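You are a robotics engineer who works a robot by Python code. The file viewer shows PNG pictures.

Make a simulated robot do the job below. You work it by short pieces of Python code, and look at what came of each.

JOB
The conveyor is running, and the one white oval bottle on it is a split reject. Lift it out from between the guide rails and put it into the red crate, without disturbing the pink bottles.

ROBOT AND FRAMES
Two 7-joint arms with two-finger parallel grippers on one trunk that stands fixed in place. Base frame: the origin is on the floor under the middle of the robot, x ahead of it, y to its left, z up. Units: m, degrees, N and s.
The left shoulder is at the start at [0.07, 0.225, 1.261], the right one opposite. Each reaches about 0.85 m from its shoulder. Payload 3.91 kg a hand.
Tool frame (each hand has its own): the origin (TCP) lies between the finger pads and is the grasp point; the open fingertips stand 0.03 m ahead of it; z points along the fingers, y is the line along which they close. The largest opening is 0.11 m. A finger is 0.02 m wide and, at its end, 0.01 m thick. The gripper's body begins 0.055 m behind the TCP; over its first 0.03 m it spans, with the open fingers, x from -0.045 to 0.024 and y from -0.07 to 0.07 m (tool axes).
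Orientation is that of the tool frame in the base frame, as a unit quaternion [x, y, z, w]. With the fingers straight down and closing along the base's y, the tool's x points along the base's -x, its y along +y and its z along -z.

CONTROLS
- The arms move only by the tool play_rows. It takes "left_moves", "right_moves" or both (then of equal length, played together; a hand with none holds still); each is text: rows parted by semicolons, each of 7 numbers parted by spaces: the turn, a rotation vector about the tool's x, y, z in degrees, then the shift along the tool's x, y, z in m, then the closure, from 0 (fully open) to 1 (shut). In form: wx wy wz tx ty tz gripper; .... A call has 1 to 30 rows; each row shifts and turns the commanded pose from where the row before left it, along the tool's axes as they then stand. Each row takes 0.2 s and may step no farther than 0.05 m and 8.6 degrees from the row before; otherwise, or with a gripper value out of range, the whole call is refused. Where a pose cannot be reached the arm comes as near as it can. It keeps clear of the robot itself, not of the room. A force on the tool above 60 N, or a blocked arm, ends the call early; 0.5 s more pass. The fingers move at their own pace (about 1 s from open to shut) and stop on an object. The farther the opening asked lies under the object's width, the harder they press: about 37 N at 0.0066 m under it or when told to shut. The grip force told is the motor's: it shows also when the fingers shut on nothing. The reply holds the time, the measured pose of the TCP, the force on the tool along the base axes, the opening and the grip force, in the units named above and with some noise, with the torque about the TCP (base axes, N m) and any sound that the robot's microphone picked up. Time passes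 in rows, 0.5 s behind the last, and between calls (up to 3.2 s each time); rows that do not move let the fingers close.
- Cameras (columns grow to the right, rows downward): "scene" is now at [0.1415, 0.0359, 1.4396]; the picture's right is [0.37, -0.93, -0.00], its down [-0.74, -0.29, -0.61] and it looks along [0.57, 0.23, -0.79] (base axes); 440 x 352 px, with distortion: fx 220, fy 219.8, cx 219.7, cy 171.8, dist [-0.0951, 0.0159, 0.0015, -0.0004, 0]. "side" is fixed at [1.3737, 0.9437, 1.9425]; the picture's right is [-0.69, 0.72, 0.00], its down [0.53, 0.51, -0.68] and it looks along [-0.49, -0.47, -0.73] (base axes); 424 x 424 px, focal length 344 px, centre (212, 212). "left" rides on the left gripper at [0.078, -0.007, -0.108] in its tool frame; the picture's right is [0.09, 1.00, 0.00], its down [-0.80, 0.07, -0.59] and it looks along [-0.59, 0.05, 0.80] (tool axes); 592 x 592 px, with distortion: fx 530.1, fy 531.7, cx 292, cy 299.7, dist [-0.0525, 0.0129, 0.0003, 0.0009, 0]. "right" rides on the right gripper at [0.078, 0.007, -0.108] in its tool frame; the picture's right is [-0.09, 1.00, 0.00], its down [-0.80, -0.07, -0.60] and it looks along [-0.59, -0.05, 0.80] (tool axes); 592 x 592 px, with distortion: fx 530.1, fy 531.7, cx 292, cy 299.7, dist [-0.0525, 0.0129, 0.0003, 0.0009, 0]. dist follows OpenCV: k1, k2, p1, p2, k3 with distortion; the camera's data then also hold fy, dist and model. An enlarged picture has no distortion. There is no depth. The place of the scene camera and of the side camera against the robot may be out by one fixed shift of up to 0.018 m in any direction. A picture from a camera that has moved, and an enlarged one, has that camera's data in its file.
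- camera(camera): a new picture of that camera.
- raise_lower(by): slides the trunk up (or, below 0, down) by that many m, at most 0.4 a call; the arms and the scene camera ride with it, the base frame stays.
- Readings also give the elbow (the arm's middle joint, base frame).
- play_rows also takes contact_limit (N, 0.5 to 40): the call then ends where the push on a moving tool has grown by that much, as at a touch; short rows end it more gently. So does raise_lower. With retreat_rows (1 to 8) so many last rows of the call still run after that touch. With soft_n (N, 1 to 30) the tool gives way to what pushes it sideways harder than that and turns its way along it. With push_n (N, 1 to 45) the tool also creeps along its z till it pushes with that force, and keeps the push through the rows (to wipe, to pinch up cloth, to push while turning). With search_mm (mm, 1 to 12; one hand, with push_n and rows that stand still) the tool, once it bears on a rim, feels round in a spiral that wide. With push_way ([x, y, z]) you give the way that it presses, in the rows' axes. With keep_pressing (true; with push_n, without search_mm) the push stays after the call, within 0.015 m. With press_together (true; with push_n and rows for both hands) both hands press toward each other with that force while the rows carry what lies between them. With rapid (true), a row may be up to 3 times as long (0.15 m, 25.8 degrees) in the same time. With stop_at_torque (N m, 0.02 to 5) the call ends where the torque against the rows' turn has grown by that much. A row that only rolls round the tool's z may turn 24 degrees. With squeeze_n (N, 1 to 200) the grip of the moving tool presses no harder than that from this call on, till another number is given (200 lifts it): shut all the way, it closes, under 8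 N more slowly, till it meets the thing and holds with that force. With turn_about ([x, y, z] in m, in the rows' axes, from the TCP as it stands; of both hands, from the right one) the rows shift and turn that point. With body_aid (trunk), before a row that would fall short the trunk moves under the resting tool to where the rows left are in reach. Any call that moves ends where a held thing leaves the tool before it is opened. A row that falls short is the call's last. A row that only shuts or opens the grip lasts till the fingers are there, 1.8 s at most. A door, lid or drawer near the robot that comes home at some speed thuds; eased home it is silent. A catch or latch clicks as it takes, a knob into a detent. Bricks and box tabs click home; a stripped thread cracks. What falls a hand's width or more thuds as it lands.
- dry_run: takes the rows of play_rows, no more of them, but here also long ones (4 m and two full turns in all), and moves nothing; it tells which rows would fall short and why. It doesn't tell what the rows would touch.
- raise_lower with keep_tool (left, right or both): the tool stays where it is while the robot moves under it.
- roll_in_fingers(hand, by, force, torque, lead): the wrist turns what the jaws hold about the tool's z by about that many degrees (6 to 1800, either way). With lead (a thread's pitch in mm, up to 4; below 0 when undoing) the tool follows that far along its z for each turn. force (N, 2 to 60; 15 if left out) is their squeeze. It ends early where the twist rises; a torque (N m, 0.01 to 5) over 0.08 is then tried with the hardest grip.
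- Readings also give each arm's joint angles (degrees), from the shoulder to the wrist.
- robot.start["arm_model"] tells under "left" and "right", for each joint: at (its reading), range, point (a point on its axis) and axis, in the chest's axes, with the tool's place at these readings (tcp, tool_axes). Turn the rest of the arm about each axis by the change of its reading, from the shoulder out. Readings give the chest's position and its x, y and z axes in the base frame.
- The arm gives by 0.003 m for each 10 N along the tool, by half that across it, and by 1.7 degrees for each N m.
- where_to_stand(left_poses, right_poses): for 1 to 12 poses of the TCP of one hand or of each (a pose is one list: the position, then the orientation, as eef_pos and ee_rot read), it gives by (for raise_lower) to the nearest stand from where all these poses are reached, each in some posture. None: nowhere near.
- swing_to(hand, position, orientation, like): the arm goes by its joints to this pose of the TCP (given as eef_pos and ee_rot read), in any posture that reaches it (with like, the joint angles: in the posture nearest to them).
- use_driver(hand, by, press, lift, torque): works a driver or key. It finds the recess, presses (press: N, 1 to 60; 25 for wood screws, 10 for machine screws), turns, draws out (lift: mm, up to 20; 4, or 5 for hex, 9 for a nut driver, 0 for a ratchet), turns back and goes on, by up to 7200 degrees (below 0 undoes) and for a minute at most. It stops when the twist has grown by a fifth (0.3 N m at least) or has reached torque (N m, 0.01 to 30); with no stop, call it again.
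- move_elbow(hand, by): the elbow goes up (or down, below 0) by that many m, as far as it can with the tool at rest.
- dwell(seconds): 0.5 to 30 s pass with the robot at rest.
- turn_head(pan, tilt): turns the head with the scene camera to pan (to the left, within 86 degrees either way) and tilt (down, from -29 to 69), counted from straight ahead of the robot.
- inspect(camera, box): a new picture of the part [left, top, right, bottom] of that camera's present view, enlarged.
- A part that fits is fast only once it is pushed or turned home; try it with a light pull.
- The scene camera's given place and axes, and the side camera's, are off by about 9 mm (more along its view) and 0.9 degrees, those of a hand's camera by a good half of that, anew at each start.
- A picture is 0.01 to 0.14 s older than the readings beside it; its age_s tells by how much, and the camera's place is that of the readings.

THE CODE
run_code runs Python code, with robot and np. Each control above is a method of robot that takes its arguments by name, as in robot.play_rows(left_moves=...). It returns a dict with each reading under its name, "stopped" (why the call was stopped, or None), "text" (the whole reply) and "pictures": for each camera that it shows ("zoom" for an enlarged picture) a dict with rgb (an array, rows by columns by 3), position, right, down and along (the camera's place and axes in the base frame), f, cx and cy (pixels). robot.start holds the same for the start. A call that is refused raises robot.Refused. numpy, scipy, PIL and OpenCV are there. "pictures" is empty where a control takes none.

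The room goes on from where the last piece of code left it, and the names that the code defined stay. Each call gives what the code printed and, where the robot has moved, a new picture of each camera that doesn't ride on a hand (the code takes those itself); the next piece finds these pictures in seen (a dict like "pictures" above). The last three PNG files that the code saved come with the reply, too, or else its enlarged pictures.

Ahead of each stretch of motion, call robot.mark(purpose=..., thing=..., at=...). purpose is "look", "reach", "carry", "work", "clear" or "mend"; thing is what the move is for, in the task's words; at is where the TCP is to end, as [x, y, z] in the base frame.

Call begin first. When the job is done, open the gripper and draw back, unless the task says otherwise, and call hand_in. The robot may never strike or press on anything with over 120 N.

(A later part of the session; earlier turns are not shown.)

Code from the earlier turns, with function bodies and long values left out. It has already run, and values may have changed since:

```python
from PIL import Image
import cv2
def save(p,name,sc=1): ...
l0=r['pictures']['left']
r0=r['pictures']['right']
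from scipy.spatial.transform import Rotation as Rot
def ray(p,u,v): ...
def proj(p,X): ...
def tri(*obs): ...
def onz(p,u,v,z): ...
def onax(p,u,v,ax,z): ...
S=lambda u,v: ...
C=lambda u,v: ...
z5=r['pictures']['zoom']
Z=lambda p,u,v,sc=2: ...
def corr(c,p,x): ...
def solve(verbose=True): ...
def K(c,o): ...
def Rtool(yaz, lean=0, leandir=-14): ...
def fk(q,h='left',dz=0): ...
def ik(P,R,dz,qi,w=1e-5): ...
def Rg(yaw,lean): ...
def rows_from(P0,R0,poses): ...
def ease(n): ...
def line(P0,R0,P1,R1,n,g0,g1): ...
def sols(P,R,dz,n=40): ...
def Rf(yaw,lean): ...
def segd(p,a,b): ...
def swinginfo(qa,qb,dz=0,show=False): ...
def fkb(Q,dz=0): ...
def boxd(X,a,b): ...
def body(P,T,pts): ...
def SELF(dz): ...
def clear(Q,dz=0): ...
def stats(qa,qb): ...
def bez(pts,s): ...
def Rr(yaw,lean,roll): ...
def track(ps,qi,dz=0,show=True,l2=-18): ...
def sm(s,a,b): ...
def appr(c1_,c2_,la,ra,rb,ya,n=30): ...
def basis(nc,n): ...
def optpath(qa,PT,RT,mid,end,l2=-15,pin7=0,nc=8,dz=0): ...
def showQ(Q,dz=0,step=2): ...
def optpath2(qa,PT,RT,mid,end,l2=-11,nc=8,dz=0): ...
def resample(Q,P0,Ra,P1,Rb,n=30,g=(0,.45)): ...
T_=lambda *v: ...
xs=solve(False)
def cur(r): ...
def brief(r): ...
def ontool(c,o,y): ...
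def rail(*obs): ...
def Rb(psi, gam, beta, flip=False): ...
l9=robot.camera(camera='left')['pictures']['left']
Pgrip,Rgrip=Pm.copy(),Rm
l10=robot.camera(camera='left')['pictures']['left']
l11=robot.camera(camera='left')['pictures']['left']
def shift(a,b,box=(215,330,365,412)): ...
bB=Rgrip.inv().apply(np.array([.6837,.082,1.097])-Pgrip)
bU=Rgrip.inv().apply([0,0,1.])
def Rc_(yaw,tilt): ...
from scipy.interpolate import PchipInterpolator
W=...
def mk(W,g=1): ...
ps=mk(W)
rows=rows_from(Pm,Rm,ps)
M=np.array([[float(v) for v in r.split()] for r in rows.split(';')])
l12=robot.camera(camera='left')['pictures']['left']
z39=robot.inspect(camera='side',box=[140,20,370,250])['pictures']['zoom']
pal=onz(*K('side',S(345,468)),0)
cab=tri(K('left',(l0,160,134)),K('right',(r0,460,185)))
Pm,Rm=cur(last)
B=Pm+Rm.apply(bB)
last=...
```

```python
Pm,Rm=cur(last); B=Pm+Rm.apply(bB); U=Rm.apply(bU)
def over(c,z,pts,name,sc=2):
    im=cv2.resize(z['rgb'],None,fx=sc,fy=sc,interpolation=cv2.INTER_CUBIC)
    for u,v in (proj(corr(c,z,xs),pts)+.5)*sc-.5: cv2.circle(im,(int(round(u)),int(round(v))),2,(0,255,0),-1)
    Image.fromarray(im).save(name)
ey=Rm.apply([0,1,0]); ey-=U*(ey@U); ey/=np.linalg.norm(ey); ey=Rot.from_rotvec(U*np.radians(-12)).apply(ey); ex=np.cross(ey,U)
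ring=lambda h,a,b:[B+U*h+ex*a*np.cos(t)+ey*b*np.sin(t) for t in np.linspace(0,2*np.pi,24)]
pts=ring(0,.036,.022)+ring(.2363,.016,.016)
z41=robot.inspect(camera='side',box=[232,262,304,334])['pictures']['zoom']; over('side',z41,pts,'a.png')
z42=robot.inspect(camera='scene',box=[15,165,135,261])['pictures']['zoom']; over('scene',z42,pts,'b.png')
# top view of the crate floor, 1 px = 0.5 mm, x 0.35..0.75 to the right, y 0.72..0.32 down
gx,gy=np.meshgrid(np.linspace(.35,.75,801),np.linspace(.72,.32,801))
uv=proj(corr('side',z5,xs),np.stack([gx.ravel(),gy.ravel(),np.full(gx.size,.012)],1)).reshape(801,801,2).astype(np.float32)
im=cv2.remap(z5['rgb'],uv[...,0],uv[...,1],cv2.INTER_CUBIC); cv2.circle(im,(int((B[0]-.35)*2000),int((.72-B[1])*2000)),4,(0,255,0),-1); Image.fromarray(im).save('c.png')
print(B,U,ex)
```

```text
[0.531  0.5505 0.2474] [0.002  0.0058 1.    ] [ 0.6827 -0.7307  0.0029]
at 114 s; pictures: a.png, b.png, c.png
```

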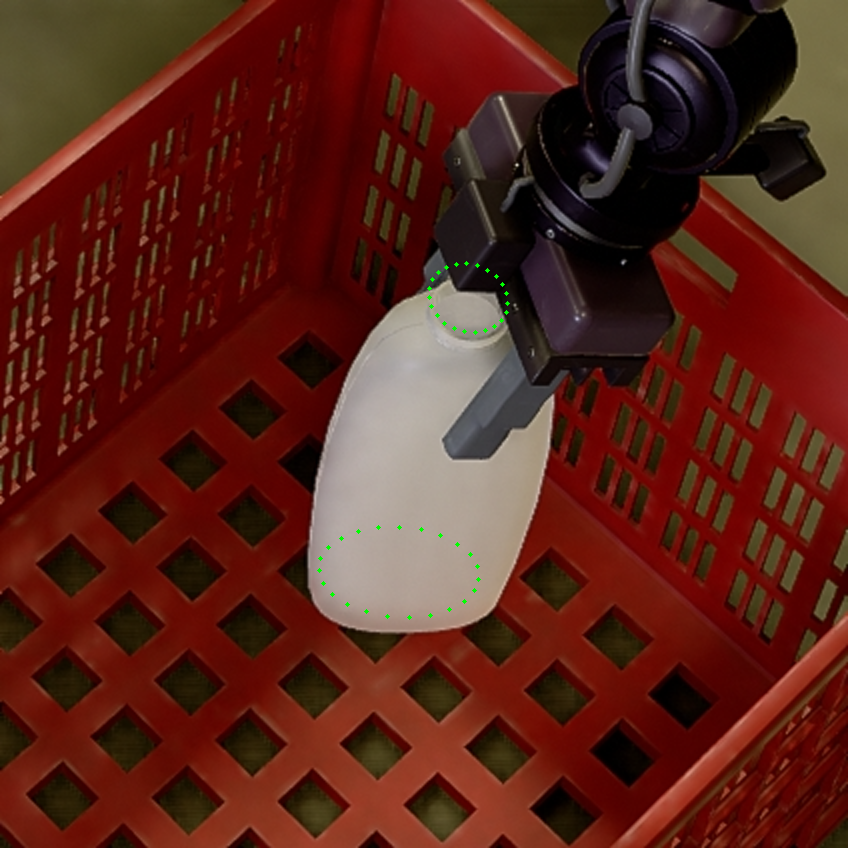

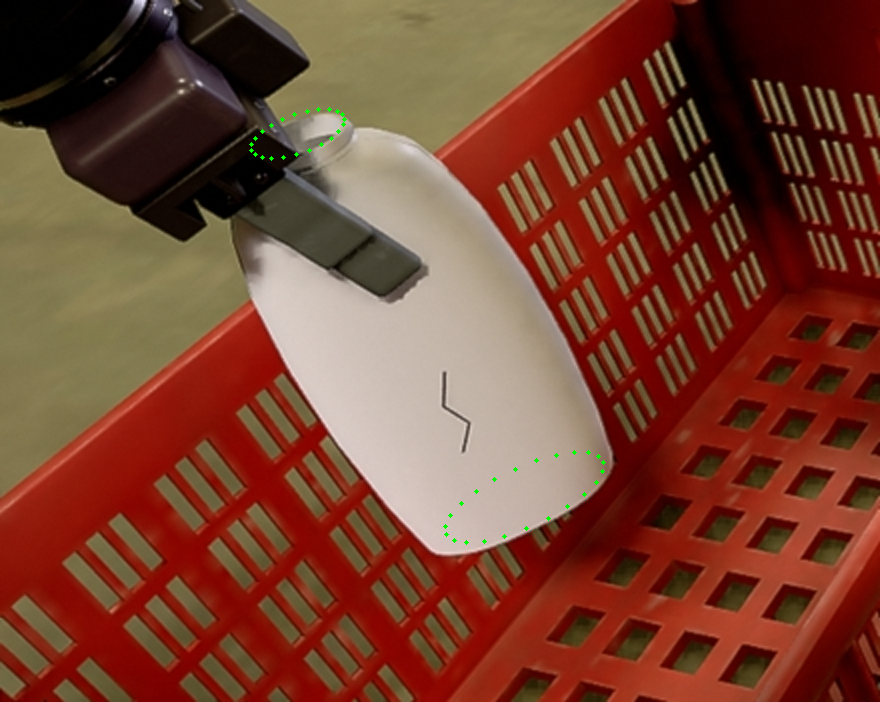

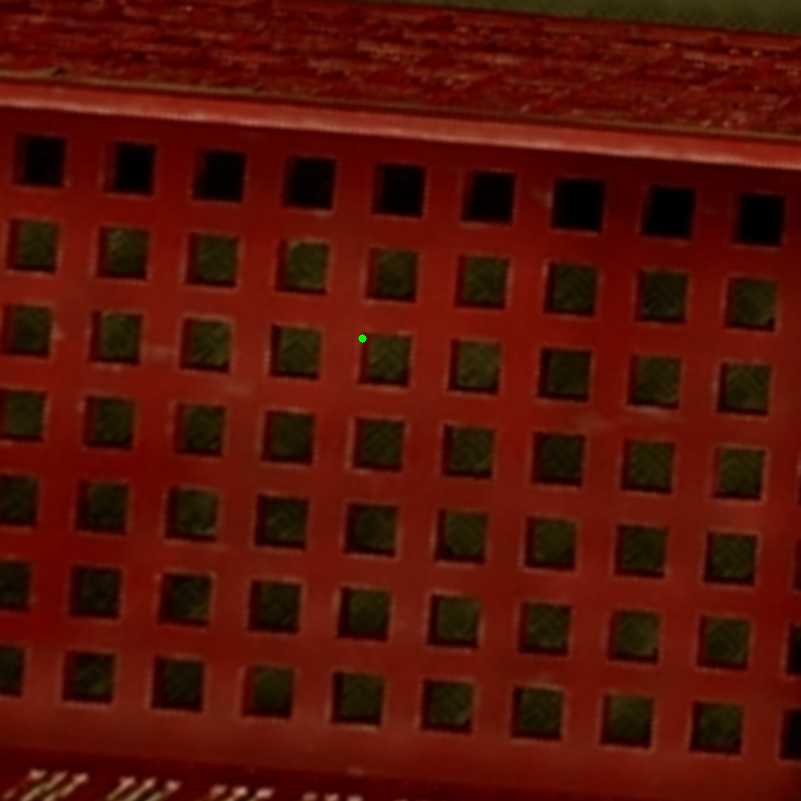

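```python
Pm,Rm=cur(last)
Rp=Rot.from_rotvec(np.cross(U,[0,0,1.]))*Rm
P1=np.array([.517,.527,.04])-Rp.apply(bB)
ps=line(Pm,Rm,P1,Rp,9,1,1); ps2=[(P1-[0,0,.004*i],Rp,1) for i in range(1,11)]
t=robot.dry_run(left_moves=rows_from(Pm,Rm,ps+ps2))['text']; print(t,P1)
if t.startswith('every'):
    robot.mark(purpose='carry',thing='white oval bottle',at=[float(v) for v in P1-[0,0,.027]])
    last=robot.play_rows(left_moves=rows_from(Pm,Rm,ps)); brief(last)
    if last['stopped'] is None and np.linalg.norm(last['left_ft_force'])<2.5:
        last=robot.play_rows(left_moves=rows_from(P1,Rp,ps2),contact_limit=2); brief(last)
    Pm,Rm=cur(last); print('bottom',Pm+Rm.apply(bB))
    z43=robot.inspect(camera='side',box=[205,262,305,362])['pictures']['zoom']; save(z43,'c.png',2)
    l14=robot.camera(camera='left')['pictures']['left']; save(l14,'b.png',1.5)
    z44=robot.inspect(camera='scene',box=[25,195,175,315])['pictures']['zoom']; save(z44,'a.png',2)
```

```text
every row is in reach [0.5135 0.5293 0.2431]
t 118.7
stopped None
left_eef_pos [0.5143, 0.5287, 0.2409]
left_ee_rot [0.299, 0.939, -0.033, 0.166]
left_ft_force [0.0, -0.4, -0.8]
left_moment [-0.01, 0.03, -0.02]
left_grip_width 0.0475
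left_gripper_force 20.8
left_joint angles [90.6, 70.7, -122.5, 68.7, -41.5, 19.6, 60.7]
left_elbow [0.1877, 0.5028, 0.63]
trunk travel left (down, up) [-0.134, 0.806]
t 120.8
stopped stopped in row 8 (left hand): the force on the tool changed by as much as was asked; the commanded pose now lies on the row's line, as far along as the tool got
left_eef_pos [0.514, 0.5314, 0.2183]
left_ee_rot [0.298, 0.939, -0.035, 0.168]
left_ft_force [-0.1, -0.3, 2.0]
left_moment [-0.11, -0.03, 0.0]
left_grip_width 0.0476
left_gripper_force 20.6
left_joint angles [85.9, 68.6, -121.9, 65.7, -37.5, 20.8, 61.5]
left_elbow [0.1922, 0.4973, 0.6198]
trunk travel left (down, up) [-0.134, 0.806]
stopped in row 8 (left hand): the force on the tool changed by as much as was asked; the commanded pose now lies on the row's line, as far along as the tool got
bottom [0.5183 0.5288 0.0152]
at 122 s; pictures: scene, side, c.png, b.png, a.png
```

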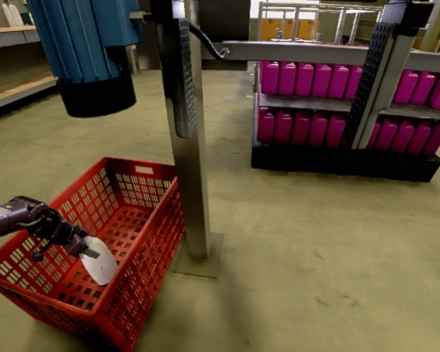

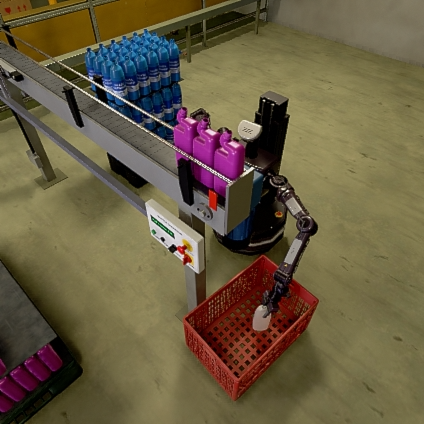

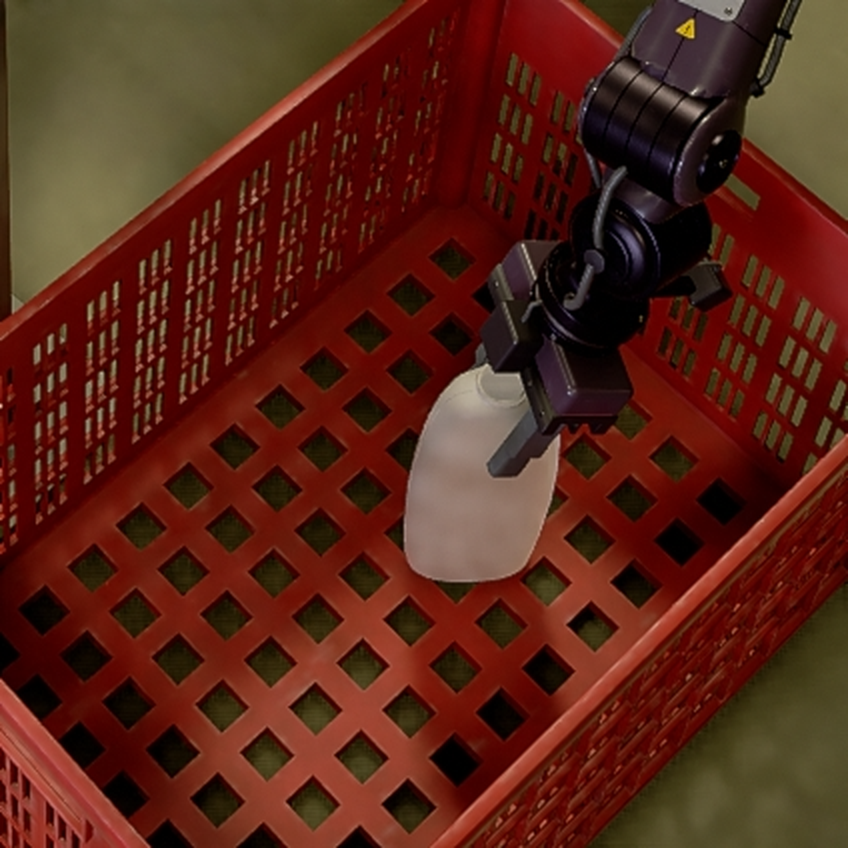

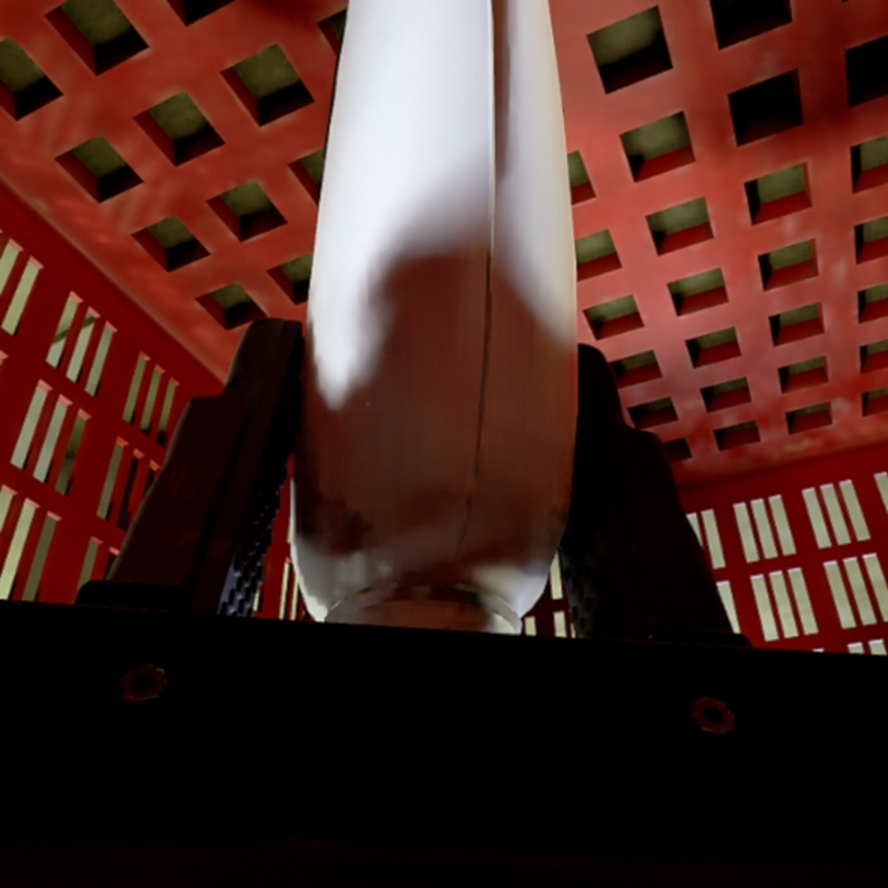

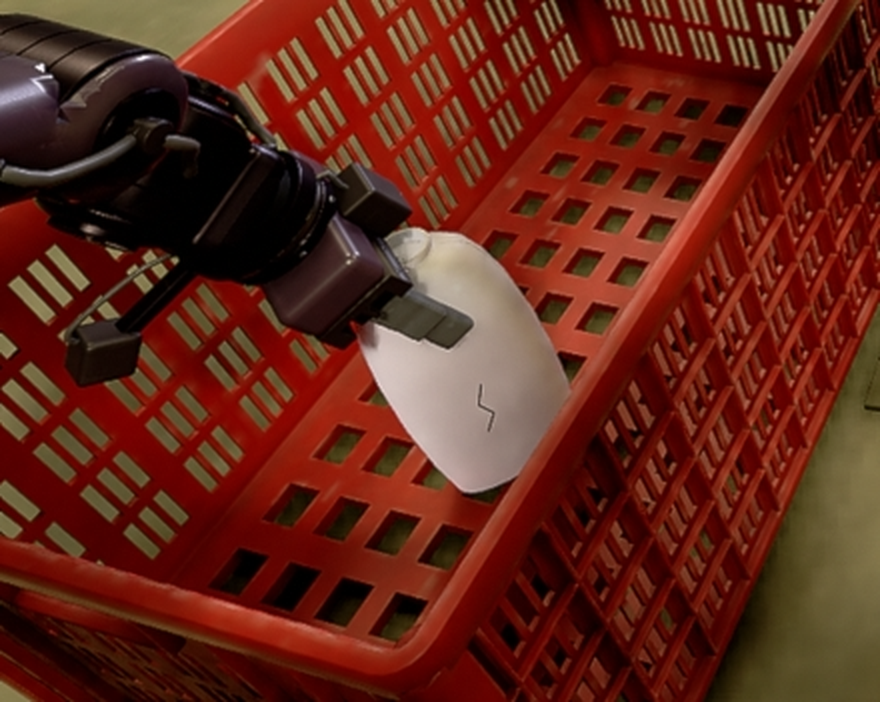

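```python
Pm,Rm=cur(last); PE=np.array([.52,.545,.45])
ps=[(Pm,Rm,0)]+line(Pm,Rm,PE,Rm,9,0,0)
rows=rows_from(Pm,Rm,ps); t=robot.dry_run(left_moves=rows)['text']; print(t)
if t.startswith('every'):
    robot.mark(purpose='clear',thing='white oval bottle',at=[float(v) for v in PE])
    last=robot.play_rows(left_moves=rows); brief(last)
    z45=robot.inspect(camera='side',box=[170,245,330,405])['pictures']['zoom']; save(z45,'c.png',2)
    z46=robot.inspect(camera='side',box=[165,95,245,175])['pictures']['zoom']; save(z46,'b.png',2)
    z47=robot.inspect(camera='scene',box=[0,150,220,326])['pictures']['zoom']; save(z47,'a.png',2)
```

```text
every row is in reach
t 125.4
stopped None
left_eef_pos [0.52, 0.5433, 0.4485]
left_ee_rot [0.298, 0.94, -0.033, 0.165]
left_ft_force [0.8, -1.0, -0.2]
left_moment [-0.05, -0.02, -0.02]
left_grip_width 0.11
left_gripper_force 0.0
left_joint angles [118.2, 73.6, -115.8, 68.2, -77.8, 17.5, 50.9]
left_elbow [0.1649, 0.5083, 0.6801]
trunk travel left (down, up) [-0.134, 0.806]
at 126 s; pictures: scene, side, c.png, b.png, a.png
```

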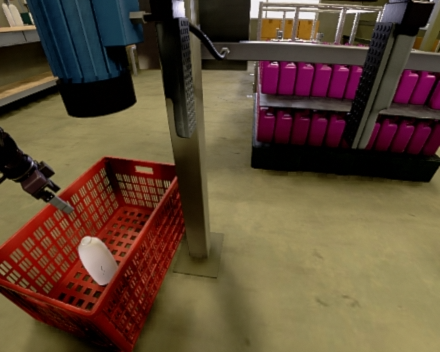

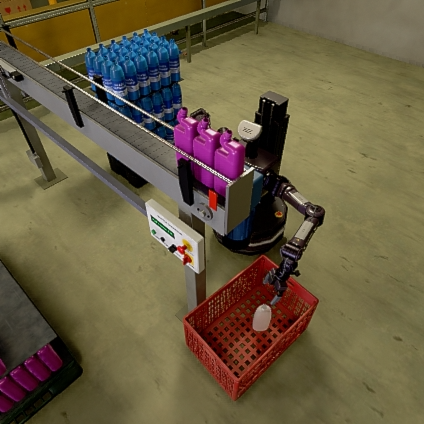

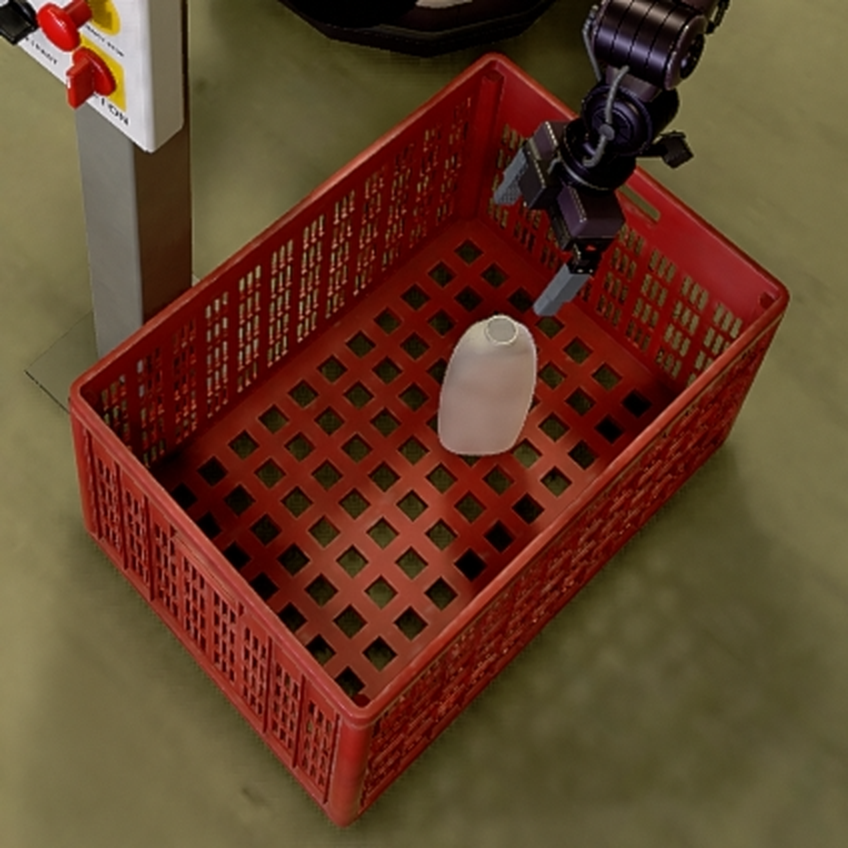

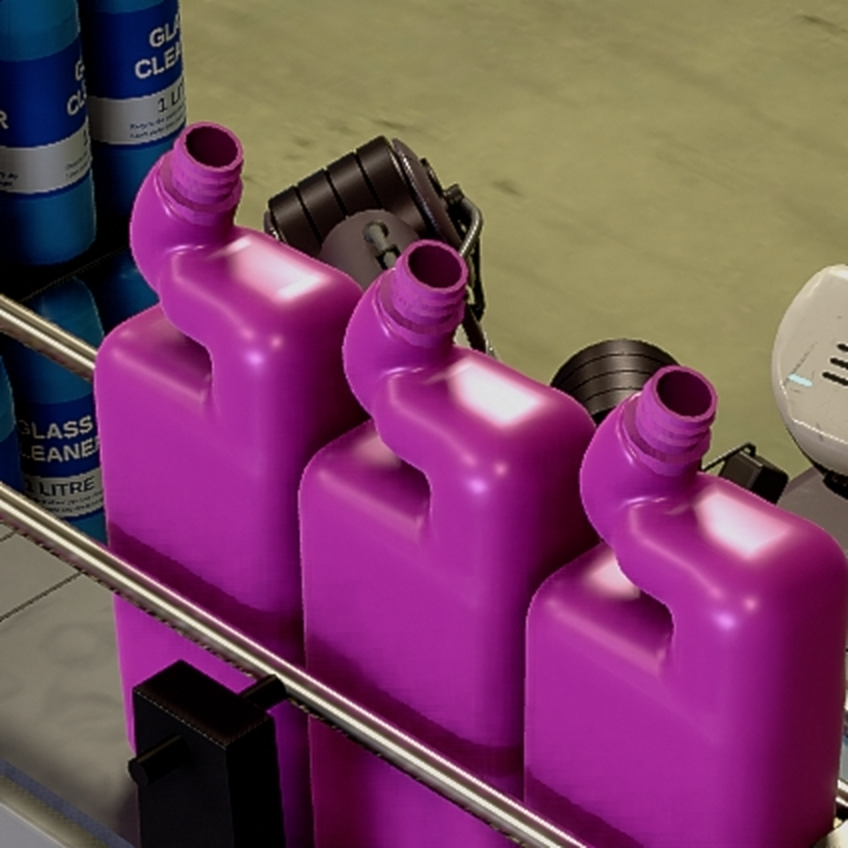

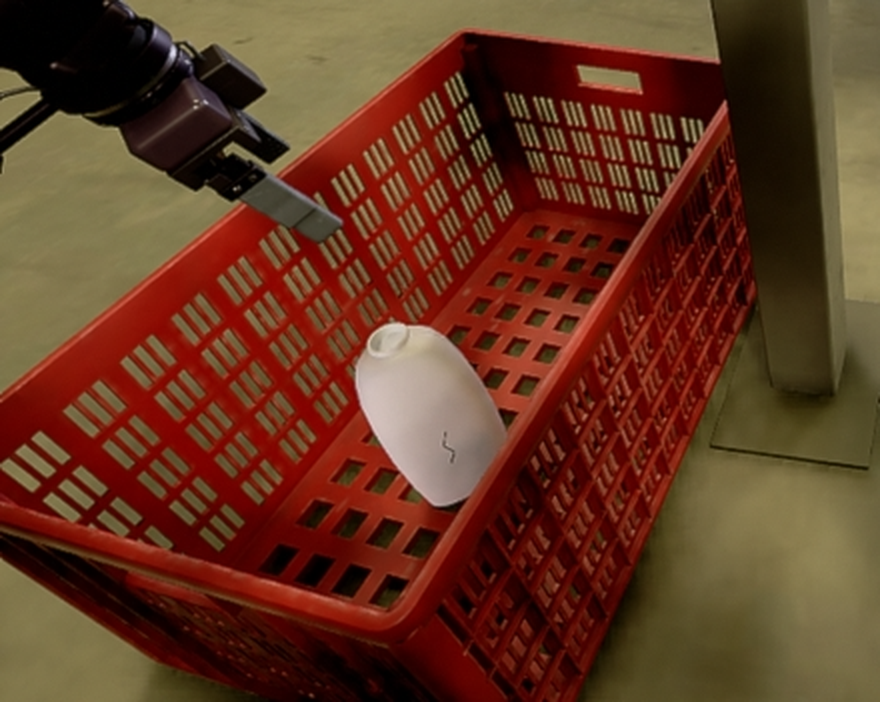

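Request:
hand_in()

```text
Handed in.
```

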